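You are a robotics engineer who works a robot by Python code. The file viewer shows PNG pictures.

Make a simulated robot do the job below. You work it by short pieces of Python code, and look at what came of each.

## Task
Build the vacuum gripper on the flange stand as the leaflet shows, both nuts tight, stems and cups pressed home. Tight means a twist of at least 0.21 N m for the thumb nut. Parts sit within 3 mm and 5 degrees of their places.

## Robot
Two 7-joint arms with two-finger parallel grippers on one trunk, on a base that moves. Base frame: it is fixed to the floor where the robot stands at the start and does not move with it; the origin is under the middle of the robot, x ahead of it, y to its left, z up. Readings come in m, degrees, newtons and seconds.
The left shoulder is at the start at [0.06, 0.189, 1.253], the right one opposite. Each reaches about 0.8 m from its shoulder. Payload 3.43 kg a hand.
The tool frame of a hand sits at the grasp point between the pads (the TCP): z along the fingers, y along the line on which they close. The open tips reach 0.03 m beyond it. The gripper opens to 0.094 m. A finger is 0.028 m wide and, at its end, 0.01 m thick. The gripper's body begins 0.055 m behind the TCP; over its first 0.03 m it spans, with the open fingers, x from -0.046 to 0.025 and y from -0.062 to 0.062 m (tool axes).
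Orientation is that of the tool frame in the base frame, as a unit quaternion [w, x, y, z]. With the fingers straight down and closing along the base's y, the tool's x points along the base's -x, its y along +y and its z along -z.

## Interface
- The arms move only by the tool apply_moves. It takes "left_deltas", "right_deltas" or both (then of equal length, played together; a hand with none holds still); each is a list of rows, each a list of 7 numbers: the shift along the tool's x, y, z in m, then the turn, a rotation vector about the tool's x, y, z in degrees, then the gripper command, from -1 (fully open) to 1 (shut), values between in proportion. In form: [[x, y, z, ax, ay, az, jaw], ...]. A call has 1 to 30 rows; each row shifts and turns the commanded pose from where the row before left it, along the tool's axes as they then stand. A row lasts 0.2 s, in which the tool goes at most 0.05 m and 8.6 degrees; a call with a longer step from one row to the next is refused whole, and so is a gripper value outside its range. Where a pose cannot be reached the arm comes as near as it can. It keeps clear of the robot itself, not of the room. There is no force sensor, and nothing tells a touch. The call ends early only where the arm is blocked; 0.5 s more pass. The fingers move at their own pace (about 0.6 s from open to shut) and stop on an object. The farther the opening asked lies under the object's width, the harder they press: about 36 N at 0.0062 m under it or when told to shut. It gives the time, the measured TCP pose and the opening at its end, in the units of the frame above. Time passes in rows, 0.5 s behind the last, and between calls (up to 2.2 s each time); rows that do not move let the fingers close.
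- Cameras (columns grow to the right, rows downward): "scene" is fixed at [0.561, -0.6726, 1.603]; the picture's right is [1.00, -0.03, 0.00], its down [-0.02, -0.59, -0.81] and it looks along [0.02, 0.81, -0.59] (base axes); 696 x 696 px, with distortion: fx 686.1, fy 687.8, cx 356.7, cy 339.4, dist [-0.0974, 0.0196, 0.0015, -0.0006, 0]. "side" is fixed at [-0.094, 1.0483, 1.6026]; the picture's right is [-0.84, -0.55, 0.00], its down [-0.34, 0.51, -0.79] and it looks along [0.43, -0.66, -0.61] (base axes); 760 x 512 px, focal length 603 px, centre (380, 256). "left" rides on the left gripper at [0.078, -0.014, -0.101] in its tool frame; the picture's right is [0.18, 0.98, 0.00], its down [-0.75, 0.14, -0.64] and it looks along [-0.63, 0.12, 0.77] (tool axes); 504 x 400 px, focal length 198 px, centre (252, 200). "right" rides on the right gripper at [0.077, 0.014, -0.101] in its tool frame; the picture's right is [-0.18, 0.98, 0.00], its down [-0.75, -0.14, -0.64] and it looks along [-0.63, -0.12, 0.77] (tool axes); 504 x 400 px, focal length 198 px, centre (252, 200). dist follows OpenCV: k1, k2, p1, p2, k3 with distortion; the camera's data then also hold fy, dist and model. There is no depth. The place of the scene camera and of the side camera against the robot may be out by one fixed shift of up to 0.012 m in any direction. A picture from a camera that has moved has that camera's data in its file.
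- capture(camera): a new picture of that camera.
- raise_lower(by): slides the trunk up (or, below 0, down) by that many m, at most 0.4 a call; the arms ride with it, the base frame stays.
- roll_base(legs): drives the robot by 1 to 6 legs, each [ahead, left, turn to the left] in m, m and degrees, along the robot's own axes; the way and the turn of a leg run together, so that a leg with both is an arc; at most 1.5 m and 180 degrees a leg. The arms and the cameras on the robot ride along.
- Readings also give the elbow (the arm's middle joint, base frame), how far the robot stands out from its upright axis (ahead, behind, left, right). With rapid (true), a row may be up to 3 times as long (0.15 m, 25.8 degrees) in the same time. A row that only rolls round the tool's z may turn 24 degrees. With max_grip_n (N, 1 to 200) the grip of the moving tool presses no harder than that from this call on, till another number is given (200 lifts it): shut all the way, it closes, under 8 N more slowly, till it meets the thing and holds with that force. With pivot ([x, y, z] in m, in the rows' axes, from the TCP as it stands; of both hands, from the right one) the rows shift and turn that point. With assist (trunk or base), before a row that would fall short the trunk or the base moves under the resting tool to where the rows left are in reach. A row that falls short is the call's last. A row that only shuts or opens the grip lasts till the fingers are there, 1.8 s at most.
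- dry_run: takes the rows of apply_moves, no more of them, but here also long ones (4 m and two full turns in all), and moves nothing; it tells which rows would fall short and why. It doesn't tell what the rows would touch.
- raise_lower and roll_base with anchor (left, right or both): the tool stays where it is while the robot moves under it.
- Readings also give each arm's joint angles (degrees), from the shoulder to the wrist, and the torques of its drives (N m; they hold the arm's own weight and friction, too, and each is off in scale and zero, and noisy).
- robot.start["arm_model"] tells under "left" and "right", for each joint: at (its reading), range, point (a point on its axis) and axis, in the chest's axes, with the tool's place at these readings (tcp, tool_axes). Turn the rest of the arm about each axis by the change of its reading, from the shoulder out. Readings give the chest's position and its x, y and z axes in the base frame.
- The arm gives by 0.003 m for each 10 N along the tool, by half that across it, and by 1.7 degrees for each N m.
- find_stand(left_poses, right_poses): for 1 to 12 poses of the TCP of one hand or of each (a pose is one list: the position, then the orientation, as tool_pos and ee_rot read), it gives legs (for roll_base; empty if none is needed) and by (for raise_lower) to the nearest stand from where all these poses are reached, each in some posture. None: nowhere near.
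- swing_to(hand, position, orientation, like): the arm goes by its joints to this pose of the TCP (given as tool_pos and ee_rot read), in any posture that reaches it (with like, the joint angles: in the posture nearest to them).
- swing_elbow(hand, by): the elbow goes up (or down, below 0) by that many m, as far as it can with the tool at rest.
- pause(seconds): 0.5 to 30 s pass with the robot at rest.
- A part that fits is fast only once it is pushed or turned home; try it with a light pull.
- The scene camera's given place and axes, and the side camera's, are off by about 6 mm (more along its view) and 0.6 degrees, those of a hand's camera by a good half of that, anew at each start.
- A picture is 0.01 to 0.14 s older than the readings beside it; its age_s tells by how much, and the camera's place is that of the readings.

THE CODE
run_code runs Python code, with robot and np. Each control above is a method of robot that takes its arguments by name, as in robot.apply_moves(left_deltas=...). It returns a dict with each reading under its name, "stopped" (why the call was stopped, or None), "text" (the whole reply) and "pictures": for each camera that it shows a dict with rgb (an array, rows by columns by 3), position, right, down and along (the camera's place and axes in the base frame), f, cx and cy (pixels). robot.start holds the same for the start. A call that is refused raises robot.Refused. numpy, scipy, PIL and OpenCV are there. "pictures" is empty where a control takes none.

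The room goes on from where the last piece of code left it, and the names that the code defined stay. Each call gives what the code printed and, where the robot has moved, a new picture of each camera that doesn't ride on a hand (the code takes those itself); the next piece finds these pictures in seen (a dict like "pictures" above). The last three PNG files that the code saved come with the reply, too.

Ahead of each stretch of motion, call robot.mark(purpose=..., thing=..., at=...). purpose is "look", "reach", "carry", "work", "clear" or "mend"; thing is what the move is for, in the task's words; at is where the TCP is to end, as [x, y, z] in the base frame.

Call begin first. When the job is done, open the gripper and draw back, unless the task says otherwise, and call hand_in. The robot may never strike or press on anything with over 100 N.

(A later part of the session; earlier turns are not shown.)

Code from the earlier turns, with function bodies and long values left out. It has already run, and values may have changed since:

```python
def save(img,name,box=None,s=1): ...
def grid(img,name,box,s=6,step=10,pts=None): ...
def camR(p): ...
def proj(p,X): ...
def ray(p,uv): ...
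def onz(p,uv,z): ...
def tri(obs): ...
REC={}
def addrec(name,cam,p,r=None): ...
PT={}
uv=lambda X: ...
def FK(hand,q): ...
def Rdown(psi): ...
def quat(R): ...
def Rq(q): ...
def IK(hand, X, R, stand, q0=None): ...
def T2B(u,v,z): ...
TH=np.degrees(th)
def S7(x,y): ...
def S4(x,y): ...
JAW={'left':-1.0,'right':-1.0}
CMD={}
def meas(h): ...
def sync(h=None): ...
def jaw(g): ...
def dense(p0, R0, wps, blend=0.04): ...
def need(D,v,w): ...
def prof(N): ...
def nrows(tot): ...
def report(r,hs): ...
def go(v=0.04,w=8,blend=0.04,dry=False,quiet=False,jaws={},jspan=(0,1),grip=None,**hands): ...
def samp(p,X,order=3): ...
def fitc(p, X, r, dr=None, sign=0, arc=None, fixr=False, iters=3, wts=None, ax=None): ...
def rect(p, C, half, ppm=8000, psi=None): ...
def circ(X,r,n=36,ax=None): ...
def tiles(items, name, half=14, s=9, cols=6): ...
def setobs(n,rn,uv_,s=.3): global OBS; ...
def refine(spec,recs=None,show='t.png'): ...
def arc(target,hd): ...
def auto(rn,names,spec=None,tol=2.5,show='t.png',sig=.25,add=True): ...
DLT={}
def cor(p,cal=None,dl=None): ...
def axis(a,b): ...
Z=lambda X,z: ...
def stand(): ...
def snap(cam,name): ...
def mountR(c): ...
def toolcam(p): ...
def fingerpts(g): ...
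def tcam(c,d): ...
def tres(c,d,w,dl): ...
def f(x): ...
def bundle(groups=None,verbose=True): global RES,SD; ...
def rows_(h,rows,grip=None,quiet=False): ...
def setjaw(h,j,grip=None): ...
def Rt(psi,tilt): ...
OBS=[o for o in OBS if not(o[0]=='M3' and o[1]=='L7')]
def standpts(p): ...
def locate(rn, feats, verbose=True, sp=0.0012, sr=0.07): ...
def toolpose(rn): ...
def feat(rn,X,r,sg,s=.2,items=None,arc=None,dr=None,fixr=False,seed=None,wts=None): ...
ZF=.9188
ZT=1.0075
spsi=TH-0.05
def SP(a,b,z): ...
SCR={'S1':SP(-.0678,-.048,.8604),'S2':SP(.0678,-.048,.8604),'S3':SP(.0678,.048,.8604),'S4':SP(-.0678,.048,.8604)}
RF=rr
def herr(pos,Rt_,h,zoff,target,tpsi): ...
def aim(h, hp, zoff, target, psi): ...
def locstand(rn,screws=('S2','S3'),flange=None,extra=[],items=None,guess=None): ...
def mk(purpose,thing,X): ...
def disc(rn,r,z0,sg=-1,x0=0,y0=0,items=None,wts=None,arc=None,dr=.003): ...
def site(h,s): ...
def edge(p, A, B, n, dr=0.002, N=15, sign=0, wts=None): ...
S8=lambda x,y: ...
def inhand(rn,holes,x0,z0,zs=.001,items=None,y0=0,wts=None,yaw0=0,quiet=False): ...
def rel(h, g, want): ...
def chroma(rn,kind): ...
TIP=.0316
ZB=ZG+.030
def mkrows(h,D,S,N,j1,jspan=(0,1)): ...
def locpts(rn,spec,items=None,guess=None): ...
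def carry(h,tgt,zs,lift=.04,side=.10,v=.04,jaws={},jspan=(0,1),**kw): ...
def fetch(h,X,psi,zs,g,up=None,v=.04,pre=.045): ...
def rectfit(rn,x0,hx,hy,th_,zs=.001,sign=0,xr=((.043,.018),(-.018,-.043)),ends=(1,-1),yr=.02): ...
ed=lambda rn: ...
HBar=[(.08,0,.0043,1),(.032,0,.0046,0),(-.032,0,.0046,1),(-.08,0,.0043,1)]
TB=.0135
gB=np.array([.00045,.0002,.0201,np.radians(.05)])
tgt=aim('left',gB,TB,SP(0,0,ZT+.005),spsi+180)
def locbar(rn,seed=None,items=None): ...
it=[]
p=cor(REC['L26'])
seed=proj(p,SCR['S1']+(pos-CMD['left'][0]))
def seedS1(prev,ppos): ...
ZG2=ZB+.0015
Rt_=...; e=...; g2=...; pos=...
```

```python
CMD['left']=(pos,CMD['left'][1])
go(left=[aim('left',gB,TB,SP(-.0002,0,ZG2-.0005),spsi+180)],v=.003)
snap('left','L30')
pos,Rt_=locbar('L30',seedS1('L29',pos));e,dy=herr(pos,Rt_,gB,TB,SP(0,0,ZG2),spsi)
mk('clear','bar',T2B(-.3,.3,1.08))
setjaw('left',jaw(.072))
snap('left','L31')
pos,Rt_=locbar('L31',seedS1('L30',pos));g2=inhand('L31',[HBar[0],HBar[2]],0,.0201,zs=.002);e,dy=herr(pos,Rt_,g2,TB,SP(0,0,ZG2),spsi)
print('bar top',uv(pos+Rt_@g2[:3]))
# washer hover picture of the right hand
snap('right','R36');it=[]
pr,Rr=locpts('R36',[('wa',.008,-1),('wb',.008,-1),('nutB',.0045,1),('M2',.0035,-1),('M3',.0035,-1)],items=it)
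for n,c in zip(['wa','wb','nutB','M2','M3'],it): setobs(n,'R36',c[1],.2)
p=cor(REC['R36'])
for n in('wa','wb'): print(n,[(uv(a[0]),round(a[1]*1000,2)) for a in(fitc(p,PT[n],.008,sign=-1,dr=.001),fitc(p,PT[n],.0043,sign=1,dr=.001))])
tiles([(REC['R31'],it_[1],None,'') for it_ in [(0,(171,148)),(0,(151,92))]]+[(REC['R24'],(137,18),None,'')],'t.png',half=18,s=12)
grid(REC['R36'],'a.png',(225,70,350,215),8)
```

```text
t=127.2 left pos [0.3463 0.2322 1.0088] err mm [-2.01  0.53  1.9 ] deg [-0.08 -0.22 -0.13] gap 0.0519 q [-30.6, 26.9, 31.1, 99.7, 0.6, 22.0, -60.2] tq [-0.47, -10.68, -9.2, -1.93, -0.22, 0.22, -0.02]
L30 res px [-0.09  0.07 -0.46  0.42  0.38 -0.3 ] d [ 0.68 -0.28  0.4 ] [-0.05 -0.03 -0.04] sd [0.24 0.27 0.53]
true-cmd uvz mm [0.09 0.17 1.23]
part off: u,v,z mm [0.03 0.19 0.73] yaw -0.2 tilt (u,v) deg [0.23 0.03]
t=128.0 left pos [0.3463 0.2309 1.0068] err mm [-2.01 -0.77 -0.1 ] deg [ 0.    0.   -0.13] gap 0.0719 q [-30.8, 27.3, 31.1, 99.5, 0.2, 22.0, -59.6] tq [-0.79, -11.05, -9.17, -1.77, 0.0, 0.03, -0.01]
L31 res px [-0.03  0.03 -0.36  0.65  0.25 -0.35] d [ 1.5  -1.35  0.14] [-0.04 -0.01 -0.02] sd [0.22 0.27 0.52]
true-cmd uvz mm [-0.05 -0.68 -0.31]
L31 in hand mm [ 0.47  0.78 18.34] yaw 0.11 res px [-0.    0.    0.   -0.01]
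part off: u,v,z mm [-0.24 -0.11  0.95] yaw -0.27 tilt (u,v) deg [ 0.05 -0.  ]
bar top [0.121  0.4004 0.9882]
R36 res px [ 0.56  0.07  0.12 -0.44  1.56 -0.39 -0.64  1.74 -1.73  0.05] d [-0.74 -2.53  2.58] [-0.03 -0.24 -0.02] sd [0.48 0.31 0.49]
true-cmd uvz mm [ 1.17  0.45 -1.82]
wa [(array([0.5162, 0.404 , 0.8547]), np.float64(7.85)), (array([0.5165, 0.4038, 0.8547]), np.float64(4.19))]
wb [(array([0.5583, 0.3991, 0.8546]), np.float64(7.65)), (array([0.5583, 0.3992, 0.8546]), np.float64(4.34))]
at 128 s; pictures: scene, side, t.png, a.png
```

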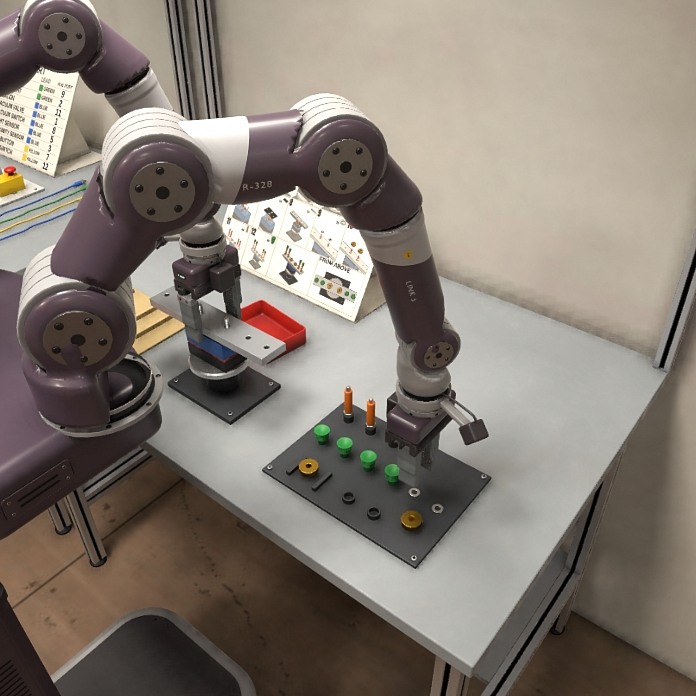

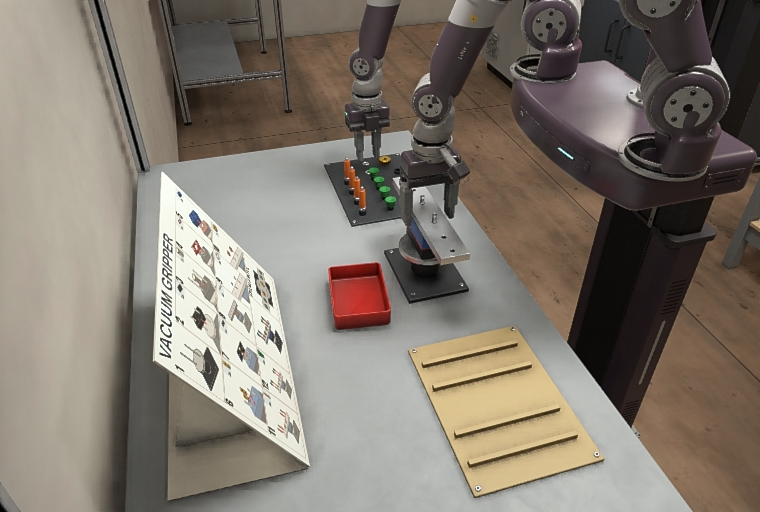

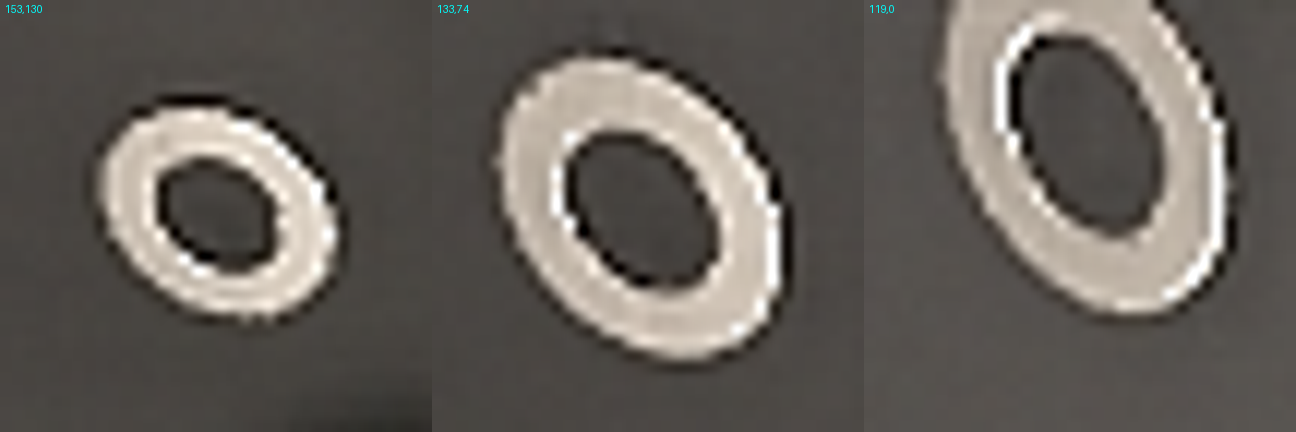

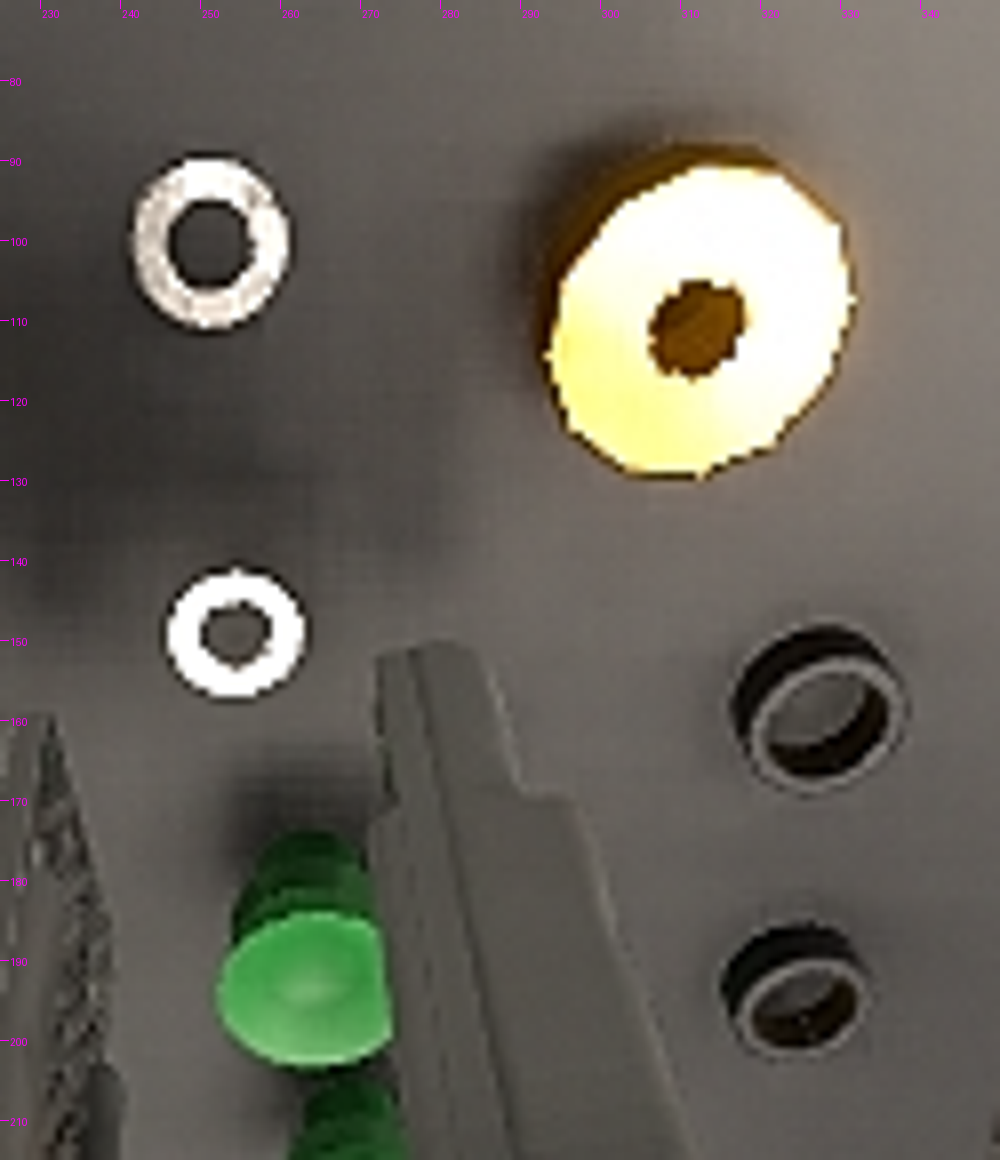

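```python
CMD['left']=(pos,CMD['left'][1]);ZBar=.9882
OBS=[o for o in OBS if o[1]!='R36']
DLT['R36']=np.zeros(6)
g0=locate('R36',[feat('R36',PT['wa'],.008,-1,seed=(254.5,149.3)),feat('R36',PT['wb'],.008,-1,seed=(251.4,100.2)),feat('R36',PT['nutB'],.0045,1,seed=(312.2,111))],sp=.003)
MAT=[('wa',.008,-1),('wb',.008,-1),('nutB',.0045,1),('M2',.0035,-1),('M3',.0035,-1)]
it=[];pr,Rr=locpts('R36',MAT,items=it,guess=g0)
print(REC['R35']['position'],REC['R36']['position'])
CMD['right']=(pr,CMD['right'][1]);ZM=PT['wa'][2]-.0016;R2=Rdown(spsi);Wa=PT['wa'].copy()
mk('reach','first washer',Z(Wa,ZM+TIP))
pl,Rl=CMD['left'];parkL=(T2B(-.30,.30,1.08),Rdown(TH+180+25))
go(left=[(Z(pl,1.07),Rl),parkL],right=[(Z(Wa,ZM+TIP+.015),R2),(Z(Wa,ZM+TIP+.004),R2)],jaws={'right':jaw(.026)},blend=.03)
snap('right','R37');it=[]
pos,Rt_=locpts('R37',MAT,items=it);print('washer in tool',Rt_.T@(Wa-pos))
save(REC['R37'],'a.png',(150,40,360,260),4)
```

```text
R36 res px [ 0.11 -0.18 -0.2   0.08  0.09  0.06] d [-1.17 -1.5  -0.07] [ 0.01  0.   -0.  ] sd [0.26 0.34 0.59]
R36 res px [ 0.1  -0.31 -0.14  0.01  0.02  0.05  0.03 -0.05 -0.02  0.21] d [-1.23 -1.28 -0.36] [ 0.02  0.04 -0.07] sd [0.26 0.22 0.19]
true-cmd uvz mm [2.17 0.1  1.17]
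[ 0.7075 -0.0776  1.0257] [ 0.7062 -0.0782  1.0267]
t=131.8 left pos [-0.0407  0.4232  1.0807] err mm [0.01 0.89 0.7 ] deg [-0.14 -0.21 -0.33] gap 0.0719 q [48.3, 11.3, 29.4, 111.4, 0.4, 28.0, -114.0] tq [-0.52, -8.45, -8.47, -2.23, 0.0, 0.02, -0.03]
t=131.8 right pos [ 0.6528 -0.0142  0.8898] err mm [-2.03  2.64  1.13] deg [0.26 0.39 0.28] gap 0.0257 q [32.8, 44.1, 41.2, 79.9, 1.4, 14.9, -124.4] tq [-0.73, -14.51, -8.22, -2.71, 0.24, -0.1, -0.07]
R37 res px [ 0.03 -0.19 -0.09 -0.04  0.09  0.1  -0.02 -0.05 -0.01  0.15] d [-0.41 -0.1  -1.02] [ 0.01  0.03 -0.06] sd [0.2  0.17 0.13]
true-cmd uvz mm [-1.49  0.45  0.27]
washer in tool [0.0017 0.0005 0.0343]
at 132 s; pictures: scene, side, a.png
```

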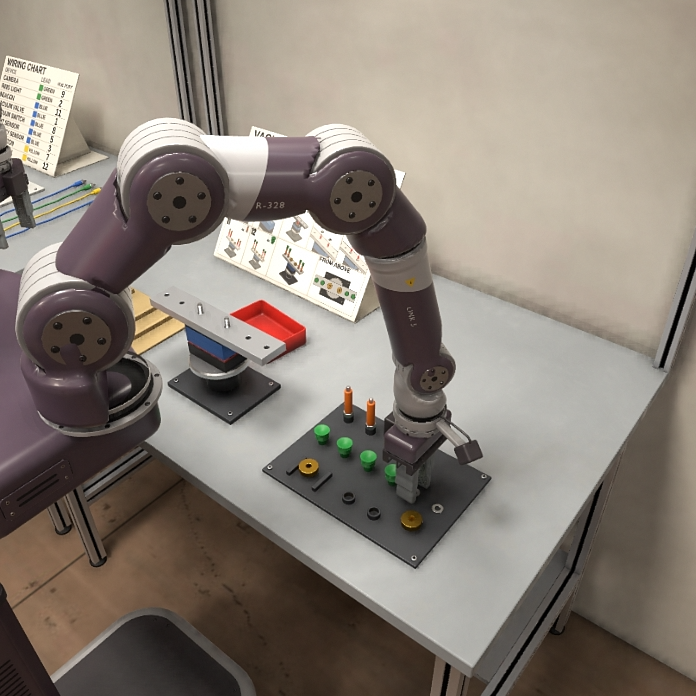

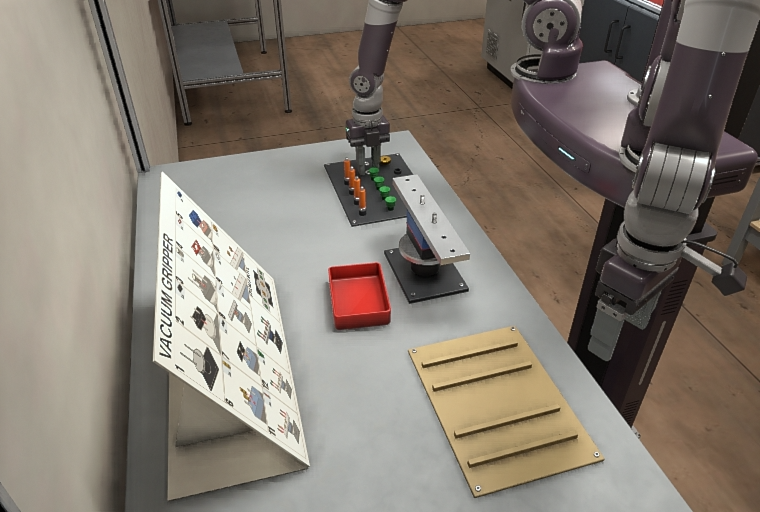

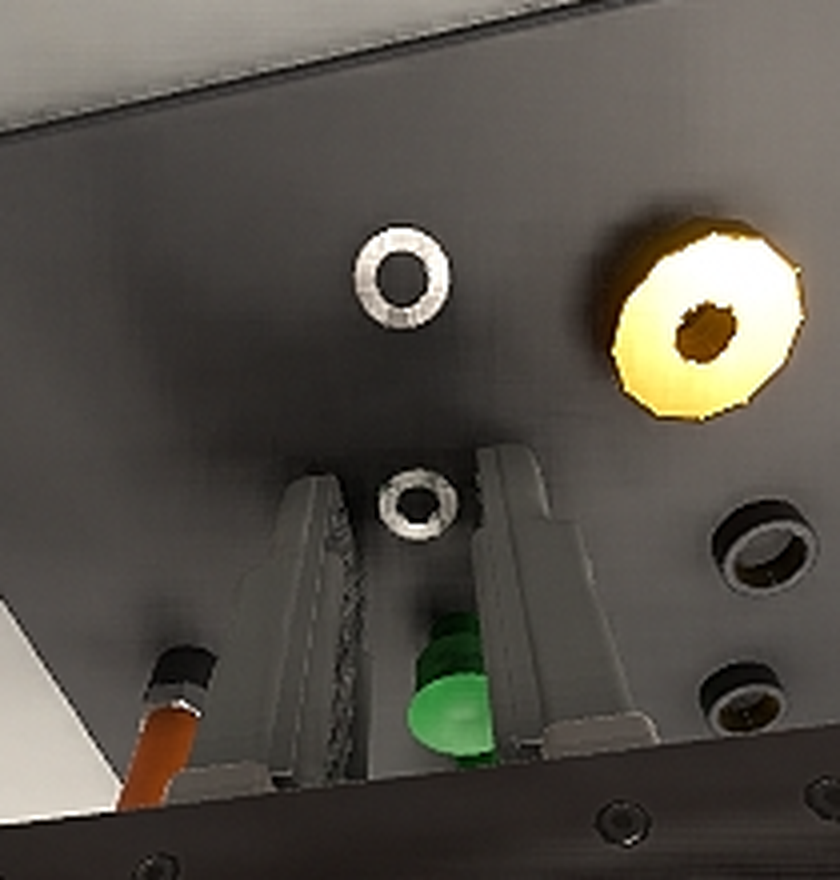

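```python
CMD['right']=(pos,Rt_)
go(right=[(Z(Wa,ZM+TIP-.0006),R2)],v=.002)
snap('right','R38')
pos,Rt_=locpts('R38',MAT);print('washer in tool',Rt_.T@(Wa-pos),'tilt',np.degrees(uv(Rt_[:,2]))[:2])
w=Rt_.T@(Wa-pos)
if w[2]<.0306:
    setjaw('right',1,grip=10)
    snap('right','R39');it=[]
    hW=disc('R39',.0043,w[2],sg=1,x0=w[0],dr=.0013,items=it)
    pos,Rt_=locpts('R39',MAT[1:]);print('mat in tool z',(pos[2]-ZM))
    tiles([(REC[k],(254,168),None,k) for k in['R38','R39']],'t.png',half=26,s=12)
```

```text
t=132.8 right pos [ 0.6529 -0.0147  0.8861] err mm [-1.93  2.14  2.03] deg [-0.19 -0.18 -0.08] gap 0.0256 q [32.6, 44.8, 41.2, 79.5, -1.1, 14.4, -121.3] tq [-0.2, -11.75, -7.65, -3.22, 0.06, -0.2, 0.03]
R38 res px [ 0.03 -0.16 -0.01  0.02  0.09  0.28 -0.09 -0.15 -0.01  0.04] d [-0.61 -0.18 -0.58] [ 0.01  0.02 -0.04] sd [0.19 0.17 0.13]
true-cmd uvz mm [-0.71  0.48  1.68]
washer in tool [0.0005 0.0004 0.0311] tilt [ 0.4207 -0.0673]
at 133 s; pictures: scene, side
```

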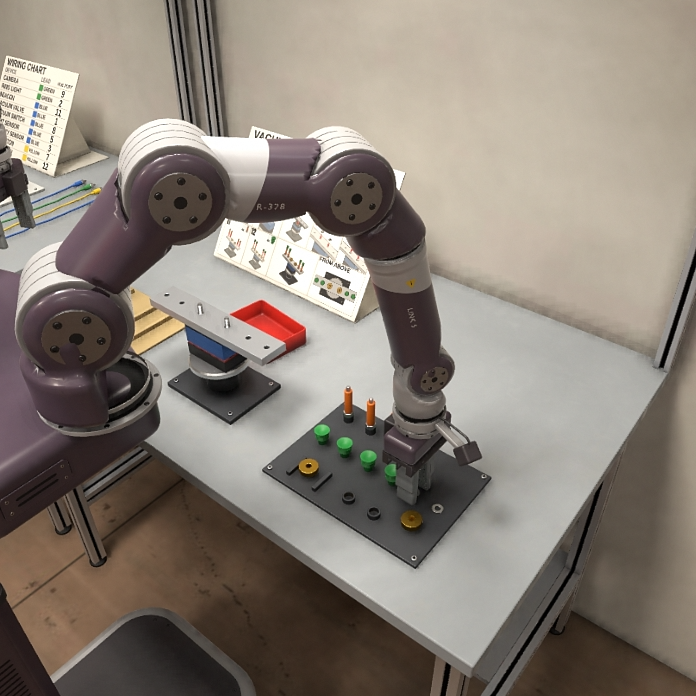

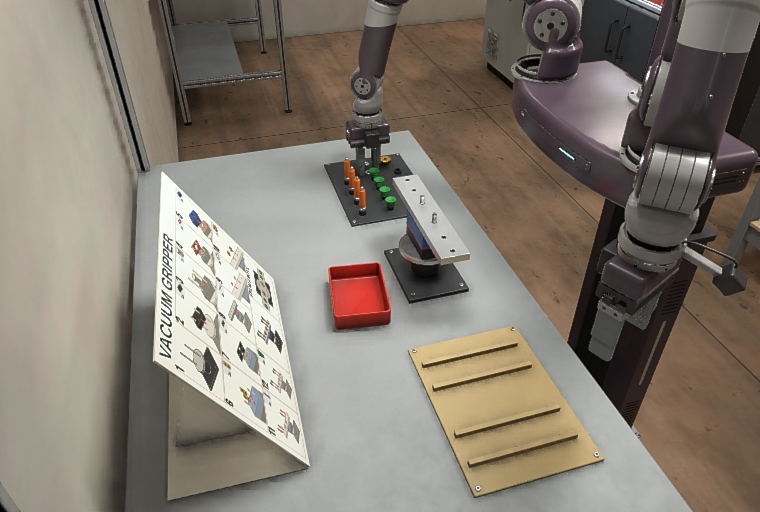

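```python
rows_('right',[[0,0,-.001,0,0,0,JAW['right']],[0,0,0,0,0,0,1]],grip=10)
snap('right','R39');it=[]
hW=disc('R39',.0043,.0311,sg=1,x0=w[0],dr=.0013,items=it)
pos,Rt_=locpts('R39',MAT[1:]);print('mat in tool z',(pos[2]-ZM))
tiles([(REC[k],(254,168),None,k) for k in['R38','R39']],'t.png',half=26,s=12)
```

```text
t=134.6 right pos [ 0.653  -0.0147  0.886 ] err mm [-1.83  2.14  0.93] deg [-0.11  0.04 -0.23] gap 0.0146 q [32.7, 44.7, 41.3, 79.6, -0.1, 14.4, -122.4] tq [-0.89, -13.1, -7.27, -2.27, 0.16, 0.04, -0.05]
R39 disc at z0 [-0.23 -0.54 31.1 ] r 5.45 e 0.28 | by size [17.24  2.36  2.46]
R39 res px [-0.02 -0.02  0.07  0.09 -0.08 -0.17  0.04  0.12] d [-1.97 -1.61 -0.11] [-0.    0.05 -0.11] sd [0.21 0.17 0.13]
true-cmd uvz mm [-0.56  0.47  0.64]
mat in tool z 0.0326399006543463
at 135 s; pictures: scene, side, t.png
```

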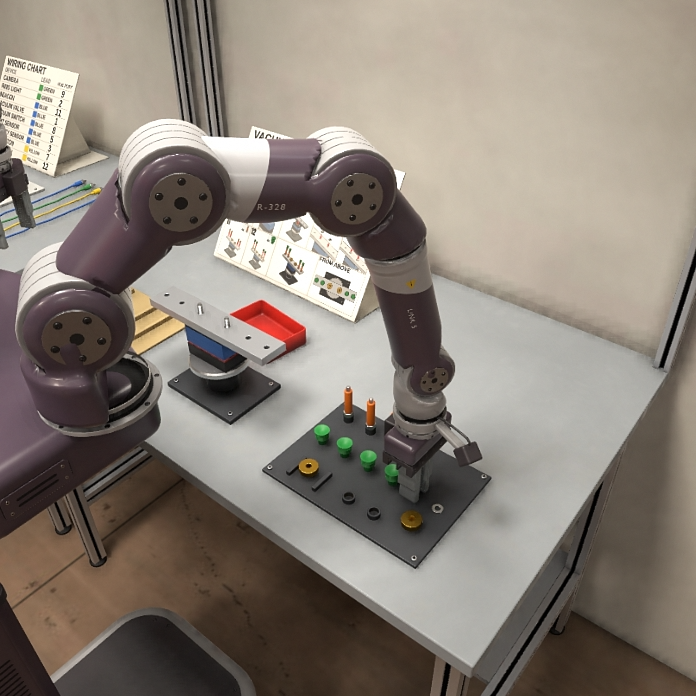

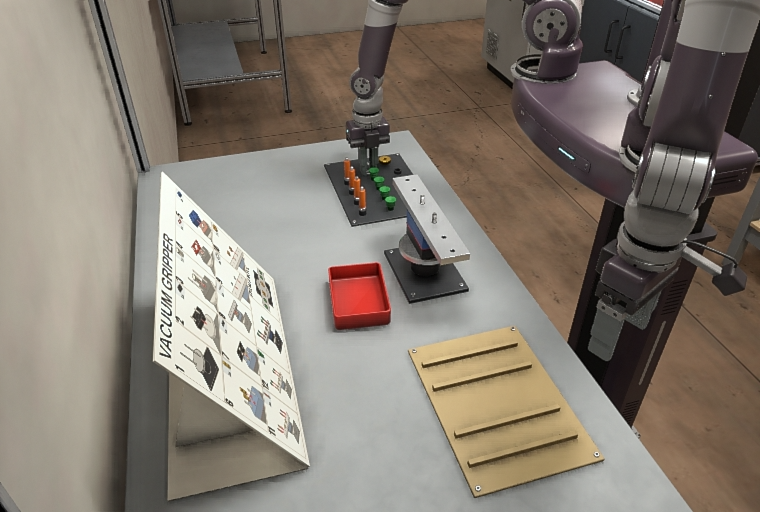

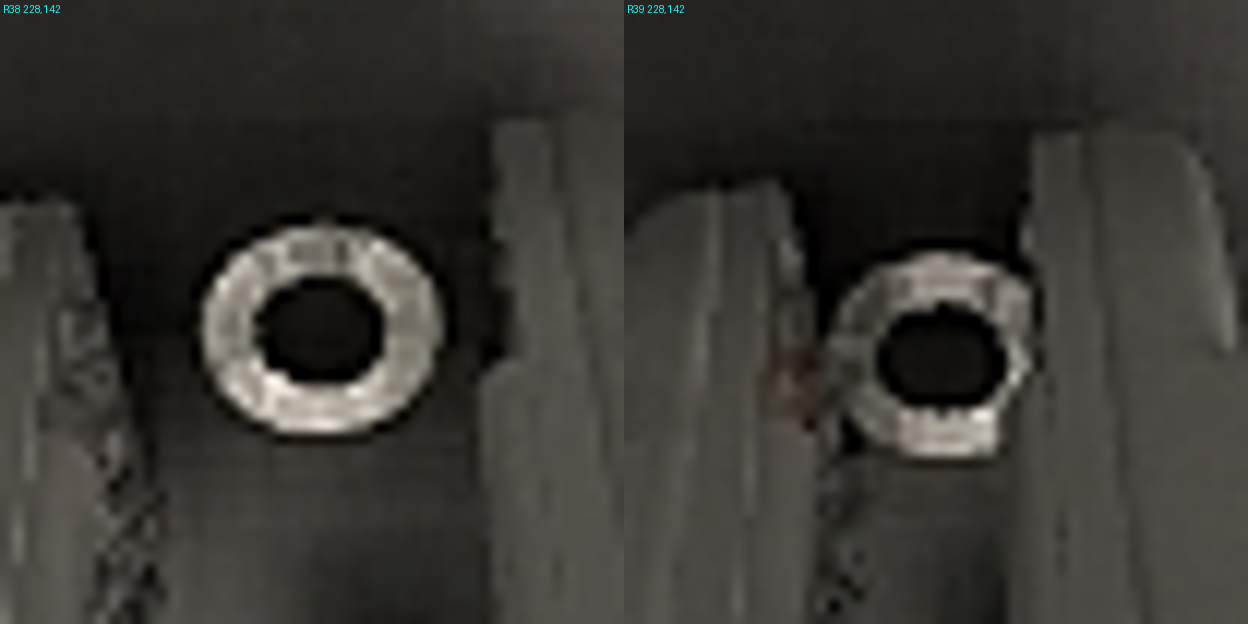

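```python
def washer(rn,x0,z0=.0311,items=None):
    p=toolcam(REC[rn]);X=np.array([x0,0,z0])
    X1,r1,e1=fitc(p,X,.0079,dr=.002,sign=-1,arc=[(-55,55),(135,225)],fixr=True);X1,r1,e1=fitc(p,X1,.0079,dr=.001,sign=-1,arc=[(-60,60),(125,235)])
    X2,r2,e2=fitc(p,X1,.0043,dr=.001,sign=1)
    print(rn,'outer',np.round(X1*1000,2),round(r1*1000,2),round(e1,2),'hole',np.round(X2*1000,2),round(r2*1000,2),round(e2,2))
    if items is not None: items.append((p,proj(p,X2),np.r_[proj(p,circ(X1,r1,24)),proj(p,circ(X2,r2,16))],rn))
    return X1,X2
washer('R38',.0005);a,b=washer('R39',-.0015)
hW=np.array([(a[0]+b[0])/2,(a[1]+b[1])/2,.0311,0])
CMD['right']=(pos-[0,0,.0005],CMD['right'][1])
tgt=aim('right',hW,.001,SP(-.032,0,ZT+.0045),spsi)
mk('carry','first washer',Z(tgt[0],ZBar+.033))
site('right','stand');carry('right',tgt,1.065,v=.035)
snap('right','R40');p=cor(REC['R40'])
grid(p,'a.png',(150,0,350,230),5,pts=np.concatenate([standpts(p)[:96]]+[proj(p,circ(SP(a_,0,ZBar),.0046,12)) for a_ in(.08,.12,-.08)]),step=20)
```

```text
R38 outer [ 0.33  0.37 31.1 ] 7.91 0.04 hole [ 0.41  0.33 31.1 ] 4.37 0.08
R39 outer [-1.6  -0.21 31.1 ] 7.83 0.08 hole [-1.72 -0.2  31.1 ] 4.37 0.1
t=139.3 right pos [0.3235 0.2541 1.041 ] err mm [-1.21  2.96 -3.1 ] deg [-0.22  0.08 -0.08] gap 0.0145 q [-35.5, 22.1, 34.1, 91.6, -0.1, 32.3, -54.3] tq [-0.77, -12.75, -9.3, -4.17, 0.17, -0.01, -0.05]
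at 139 s; pictures: scene, side, a.png
```

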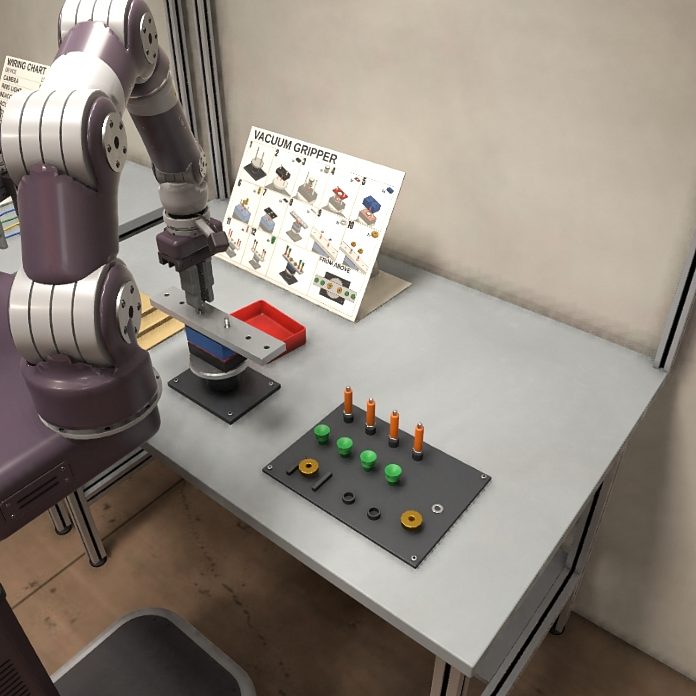

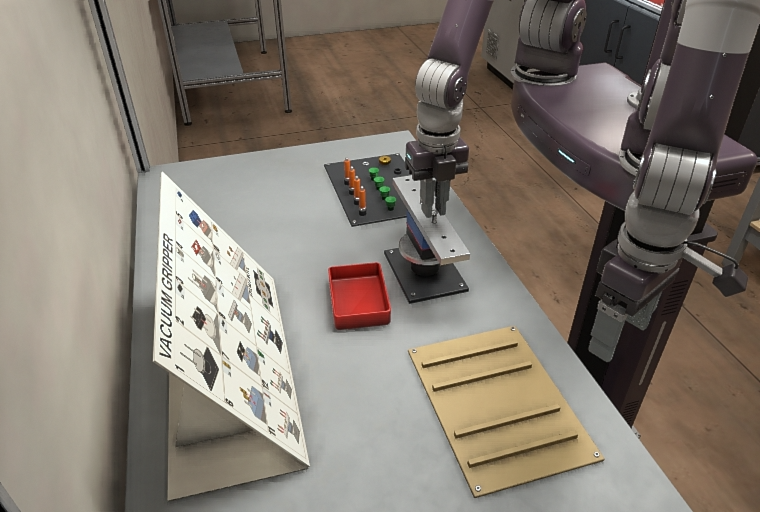

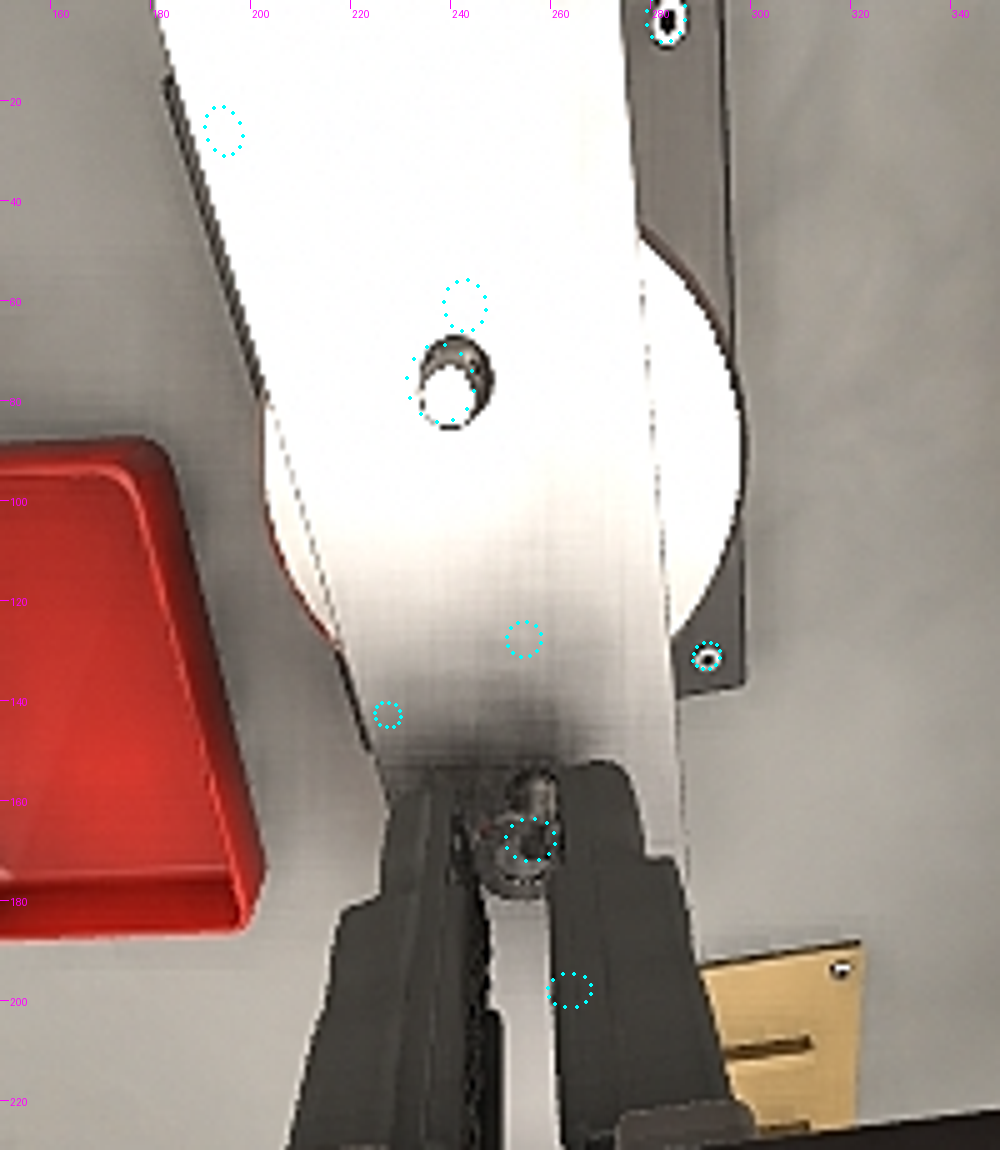

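```python
it=[]
g0=locate('R40',[feat('R40',SCR['S1'],.0034,-1,seed=(291.6,131.6)),feat('R40',SP(.032,0,ZT),.0033,0,seed=(239.7,79.5),dr=.001)],sp=.002)
TIPF=lambda s:(SP(s*.032,0,ZT),.0031,-1,dict(dr=.0008,s=.2))
FLR=(SP(0,0,ZF),RF,-1,dict(arc=[(spsi-135,spsi-55)],fixr=True,s=.5,dr=.002))
pos,Rt_=locpts('R40',[(SCR['S1'],.0034,-1),TIPF(1),FLR],items=it,guess=g0)
a,b=washer('R40',hW[0],items=it)
e,dy=herr(pos,Rt_,hW,.001,SP(-.032,0,ZT),spsi)
p=cor(REC['R40'])
it.append((p,it[-1][1],np.r_[proj(p,circ(SP(-.032,0,ZT),.003,16)),proj(p,circ(SP(-.032,0,ZBar),.0046,16))],'model'))
im=dict(p);im['rgb']=np.clip(p['rgb'].astype(float)*2,0,255).astype(np.uint8);it.append((im,it[-1][1],None,''))
tiles([it[0],it[1]]+it[3:],'t.png',half=18,s=11,cols=3)
```

```text
R40 res px [-0.04  0.1   0.01 -0.04] d [-0.94 -0.65 -1.63] [-0.02 -0.02  0.01] sd [0.22 0.61 0.89]
R40 res px [-0.03  0.05 -0.   -0.07  0.1   0.53] d [-0.97 -0.58 -1.66] [-0.03 -0.01  0.  ] sd [0.22 0.61 0.89]
true-cmd uvz mm [-0.09  2.51 -1.81]
R40 outer [-0.32 -1.23 31.1 ] 7.32 0.27 hole [-0.87 -1.38 31.1 ] 4.12 0.26
part off: u,v,z mm [0.   2.52 2.68] yaw -0.12 tilt (u,v) deg [0.16 0.  ]
at 139 s; pictures: t.png
```

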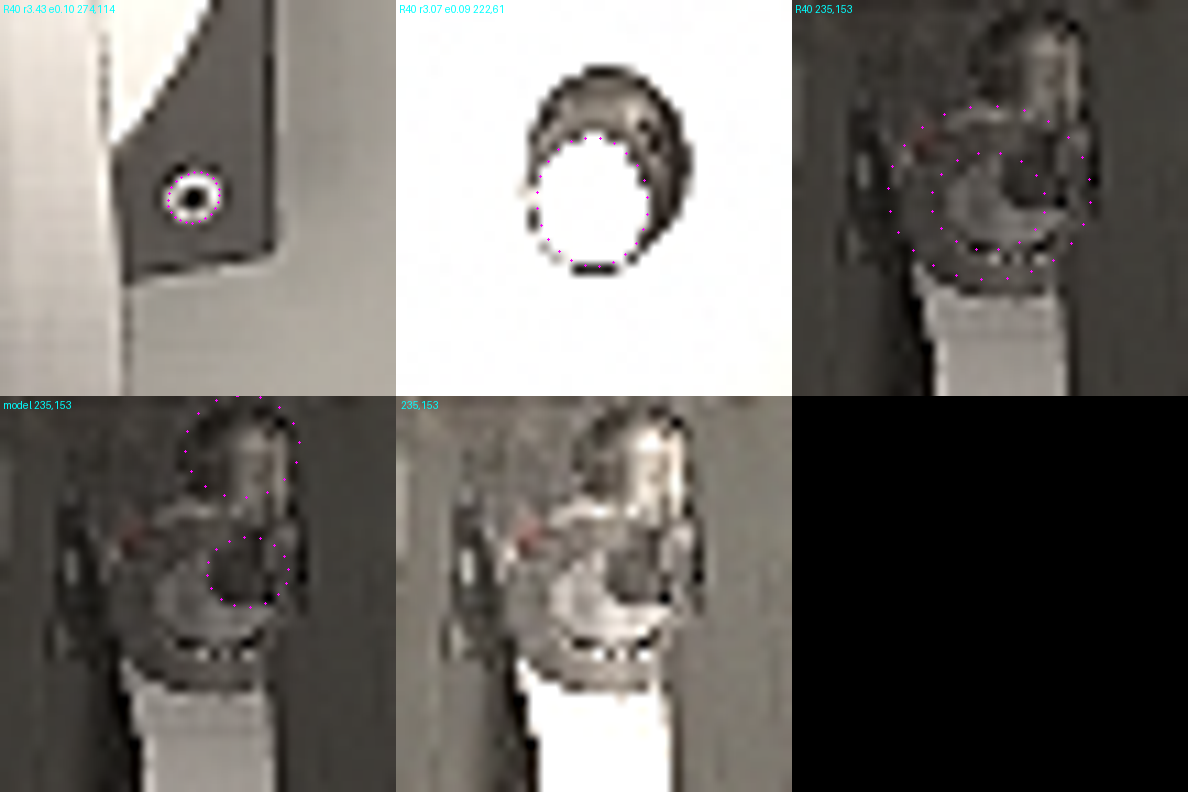

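```python
def locS(rn,spec,items=None):
    return locpts(rn,spec,items=items)
CMD['right']=(pos,Rt_)
go(right=[aim('right',hW,.001,SP(-.032,0,ZT+.002),spsi)],v=.003)
snap('right','R41');it=[]
SPL=[(SCR['S1'],.0034,-1),TIPF(1),FLR]
pos,Rt_=locpts('R41',SPL,items=it)
e,dy=herr(pos,Rt_,hW,.001,SP(-.032,0,ZT),spsi)
def bright(p,k=2):
    im=dict(p);im['rgb']=np.clip(p['rgb'].astype(float)*k,0,255).astype(np.uint8);return im
tl=[(bright(REC['R41']),(254,168),None,'41')]
if np.linalg.norm(e[:2])<.001:
    CMD['right']=(np.r_[(pos*.8+CMD['right'][0]*.2)[:2],CMD['right'][0][2]],CMD['right'][1])
    go(right=[aim('right',hW,.001,SP(-.032,0,ZT-.004),spsi)],v=.002)
    snap('right','R42');pos,Rt_=locpts('R42',SPL);e,dy=herr(pos,Rt_,hW,.001,SP(-.032,0,ZT),spsi)
    tl.append((bright(REC['R42']),(254,168),None,'42'))
tiles(tl,'t.png',half=20,s=13)
```

```text
t=140.0 right pos [0.322  0.2529 1.0407] err mm [-2.71  1.76 -0.9 ] deg [-0.11  0.04 -0.23] gap 0.0145 q [-35.8, 21.9, 34.3, 91.9, -0.1, 31.9, -54.0] tq [-0.76, -12.86, -9.76, -4.22, 0.16, 0.1, -0.09]
R41 res px [-0.11  0.11  0.03 -0.09  0.12  0.41] d [-0.76 -1.77 -1.64] [-0.04 -0.03  0.01] sd [0.23 0.61 0.9 ]
true-cmd uvz mm [-0.54  0.05 -1.42]
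part off: u,v,z mm [-0.48  0.03  0.58] yaw -0.13 tilt (u,v) deg [ 0.1  -0.04]
t=141.3 right pos [0.3213 0.2526 1.0345] err mm [-3.41  1.46 -1.1 ] deg [-0.25 -0.03 -0.23] gap 0.0145 q [-35.8, 22.7, 34.7, 91.6, -0.1, 31.1, -54.0] tq [-1.23, -13.11, -9.32, -4.12, 0.08, -0.06, 0.01]
R42 res px [-0.04  0.03 -0.01 -0.06  0.14  0.53] d [-1.36 -1.81 -1.86] [-0.02 -0.01  0.  ] sd [0.22 0.58 0.86]
true-cmd uvz mm [-0.38  0.22 -1.01]
part off: u,v,z mm [-0.31  0.19 -5.02] yaw -0.17 tilt (u,v) deg [ 0.13 -0.06]
at 141 s; pictures: scene, side, t.png
```

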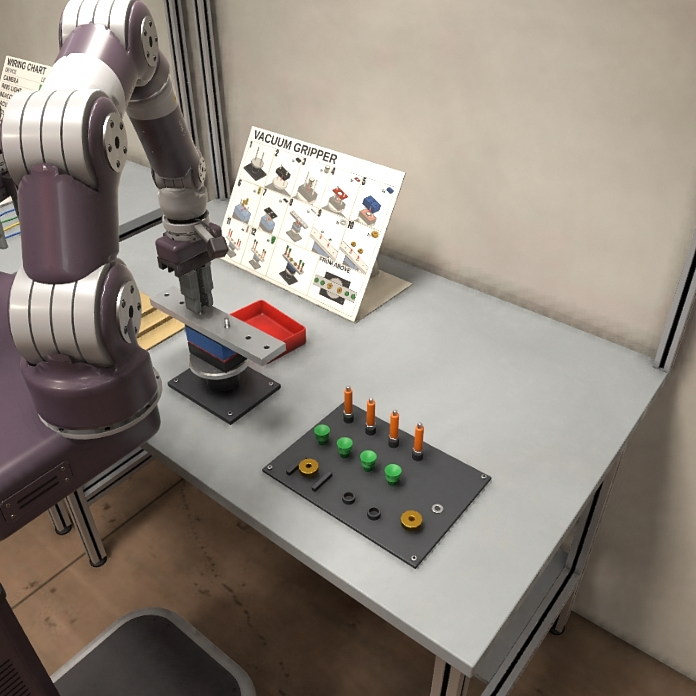

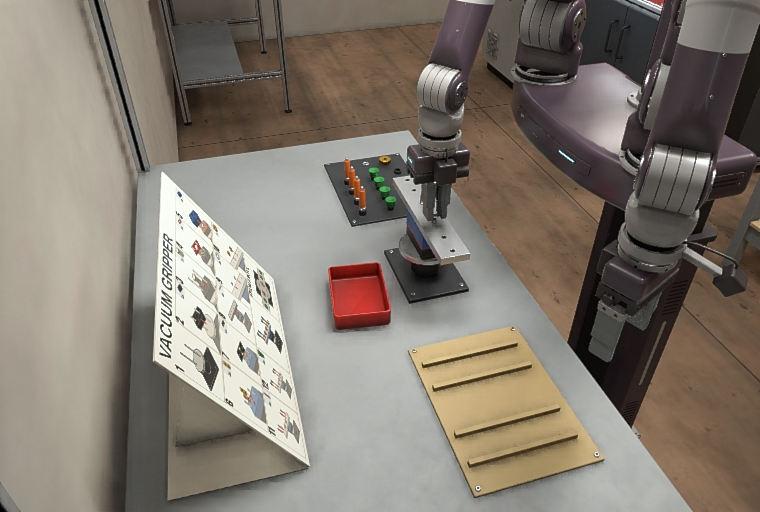

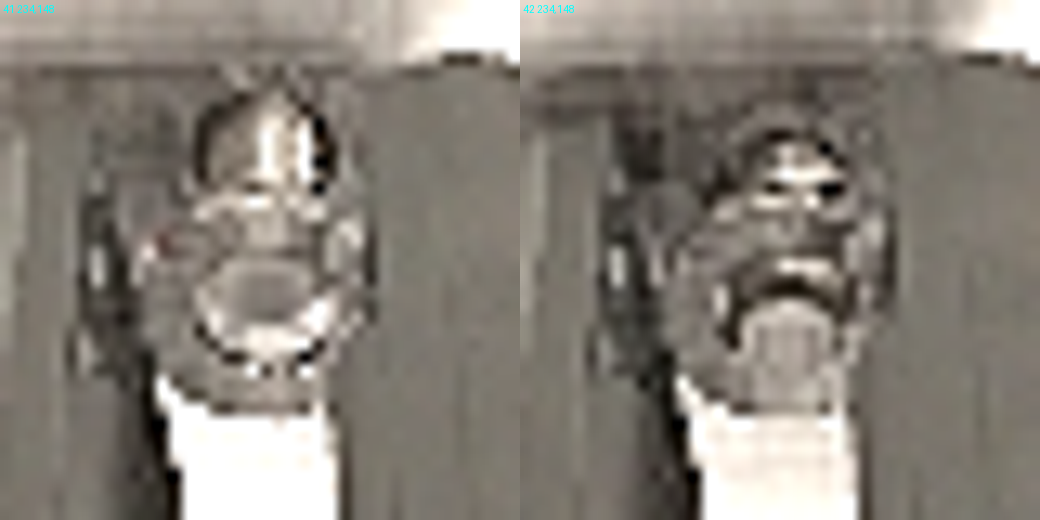

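```python
go(right=[aim('right',hW,.001,SP(-.032,0,ZBar+.0015),spsi)],v=.004)
mk('clear','first washer',Z(CMD['right'][0],1.06))
setjaw('right',jaw(.025))
snap('right','R43');pos,Rt_=locpts('R43',SPL)
Wb=PT['wb'].copy();ZTouch=.8857
mk('reach','second washer',Z(Wb,ZTouch))
site('right','mat');fetch('right',Z(Wb,ZTouch+.005),spsi,1.06,.025,pre=.05)
snap('right','R44');it=[]
pos,Rt_=locpts('R44',MAT[1:],items=it);print('washer in tool',Rt_.T@(Wb-pos))
tiles([(bright(REC['R43'],1.5),(254,168),None,'43'),(REC['R44'],(254,168),None,'44')],'t.png',half=28,s=10)
```

```text
t=142.6 right pos [0.3213 0.2529 1.0213] err mm [-3.41  1.76 -0.5 ] deg [-0.11  0.04 -0.23] gap 0.0145 q [-35.8, 24.3, 35.4, 90.8, -0.1, 29.5, -53.9] tq [-1.24, -10.73, -8.13, -4.0, 0.19, -0.28, -0.02]
t=143.2 right pos [0.3212 0.2531 1.0213] err mm [-3.51  1.96 -0.5 ] deg [-0.11  0.04 -0.08] gap 0.025 q [-35.8, 24.2, 35.4, 90.9, -0.1, 29.4, -54.0] tq [-1.06, -10.68, -7.48, -2.95, 0.21, 0.15, -0.05]
R43 res px [-0.07  0.06 -0.01 -0.07  0.32  0.44] d [-1.55 -2.22 -2.26] [-0.03 -0.02  0.01] sd [0.21 0.54 0.84]
true-cmd uvz mm [-0.93  0.21 -0.45]
t=147.7 right pos [ 0.6835 -0.0472  0.8924] err mm [-1.3   0.15  1.7 ] deg [-0.22  0.08 -0.23] gap 0.0254 q [38.4, 45.6, 38.6, 77.4, -0.2, 18.3, -128.0] tq [-1.04, -14.68, -8.63, -3.19, 0.14, -0.07, -0.02]
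R44 res px [ 0.02 -0.1  -0.12  0.21  0.06  0.01  0.02 -0.11] d [-1.39 -0.32 -1.28] [ 0.01 -0.01  0.07] sd [0.23 0.21 0.17]
true-cmd uvz mm [-0.45 -1.26  1.22]
washer in tool [ 0.0004 -0.0013  0.0373]
at 148 s; pictures: scene, side, t.png
```

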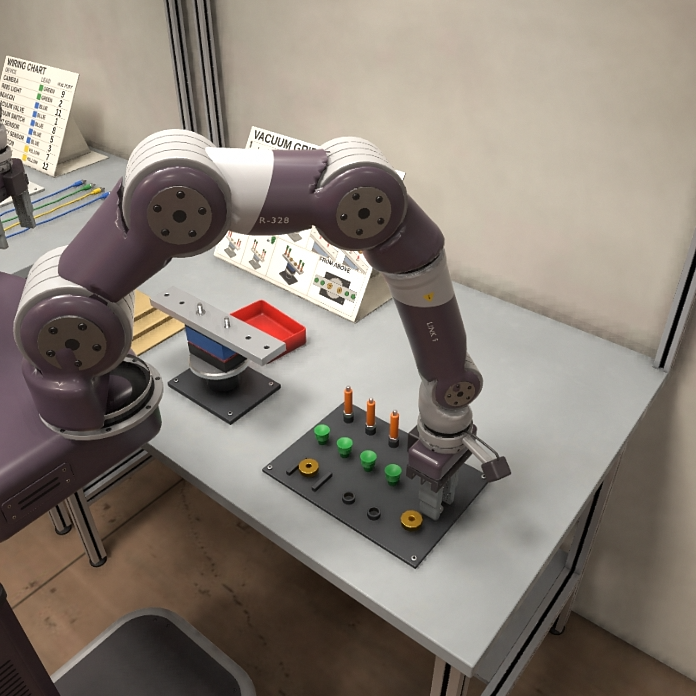

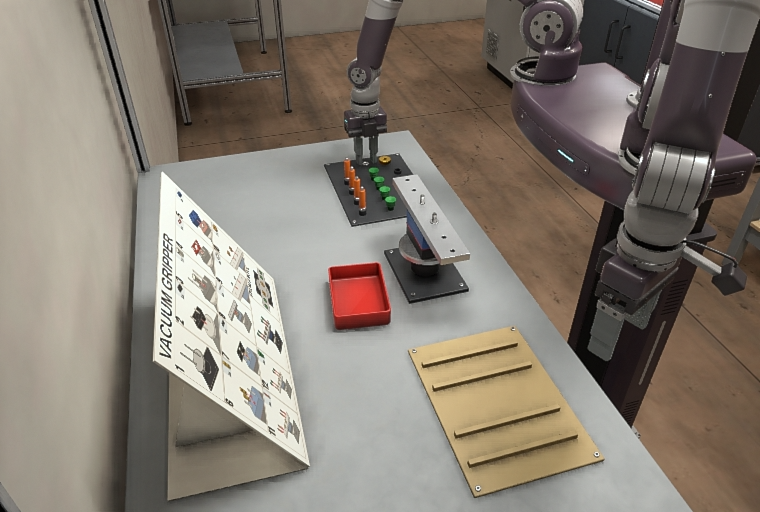

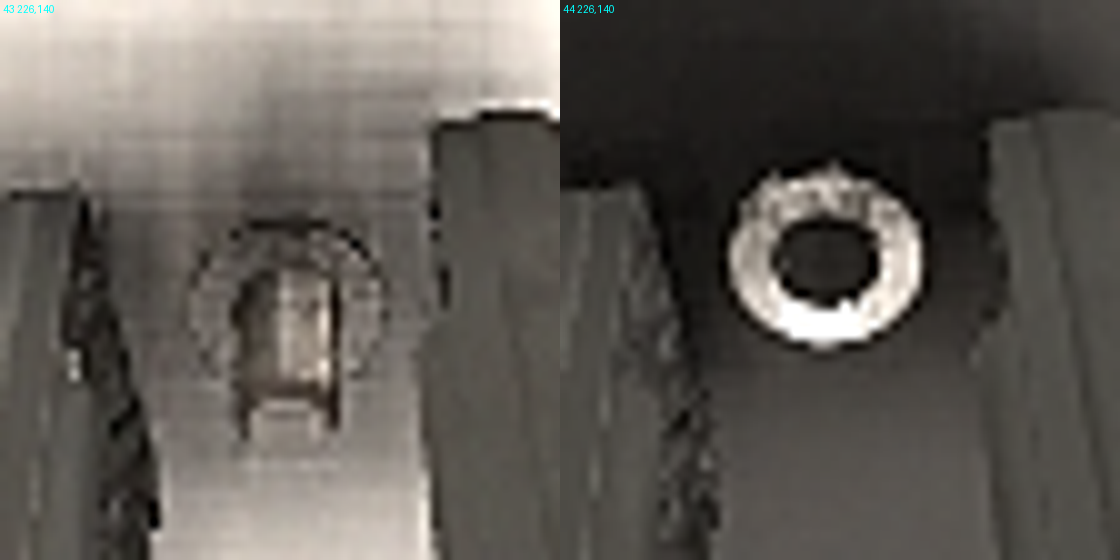

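```python
CMD['right']=(pos,Rt_)
go(right=[(Z(Wb,ZTouch-.0007),R2)],v=.003)
snap('right','R45');pos,Rt_=locpts('R45',MAT[1:]);w=Rt_.T@(Wb-pos);print('washer in tool',w)
if w[2]<.0315:
    setjaw('right',1,grip=10)
    snap('right','R46');it=[];a,b=washer('R46',w[0],items=it);a,b=washer('R46',b[0],items=it)
    tiles(it[1:]+[(REC['R45'],(254,168),None,'45')],'t.png',half=20,s=13)
```

```text
t=148.8 right pos [ 0.6851 -0.0478  0.887 ] err mm [ 0.3  -0.45  2.  ] deg [-0.11  0.04 -0.08] gap 0.0254 q [38.4, 47.0, 38.4, 76.3, 0.0, 18.3, -128.4] tq [-0.4, -13.76, -8.79, -3.78, 0.17, -0.39, -0.04]
R45 res px [-0.02 -0.07 -0.03  0.2  -0.01 -0.18  0.05  0.07] d [-1.37  0.34 -1.86] [-0.    0.02 -0.04] sd [0.23 0.2  0.16]
true-cmd uvz mm [ 0.01 -0.18  0.79]
washer in tool [-0.     -0.0002  0.0311]
t=150.0 right pos [ 0.6853 -0.0479  0.887 ] err mm [ 0.5  -0.55  2.  ] deg [-0.11  0.04 -0.08] gap 0.0147 q [38.4, 46.9, 38.4, 76.4, 0.1, 18.2, -128.5] tq [-0.67, -13.48, -7.48, -2.56, 0.14, 0.1, -0.03]
R46 outer [ 0.74 -0.39 31.1 ] 7.87 0.15 hole [ 0.66 -0.11 31.1 ] 4.32 0.05
R46 outer [ 0.74 -0.39 31.1 ] 7.87 0.15 hole [ 0.66 -0.11 31.1 ] 4.32 0.05
at 150 s; pictures: scene, side, t.png
```

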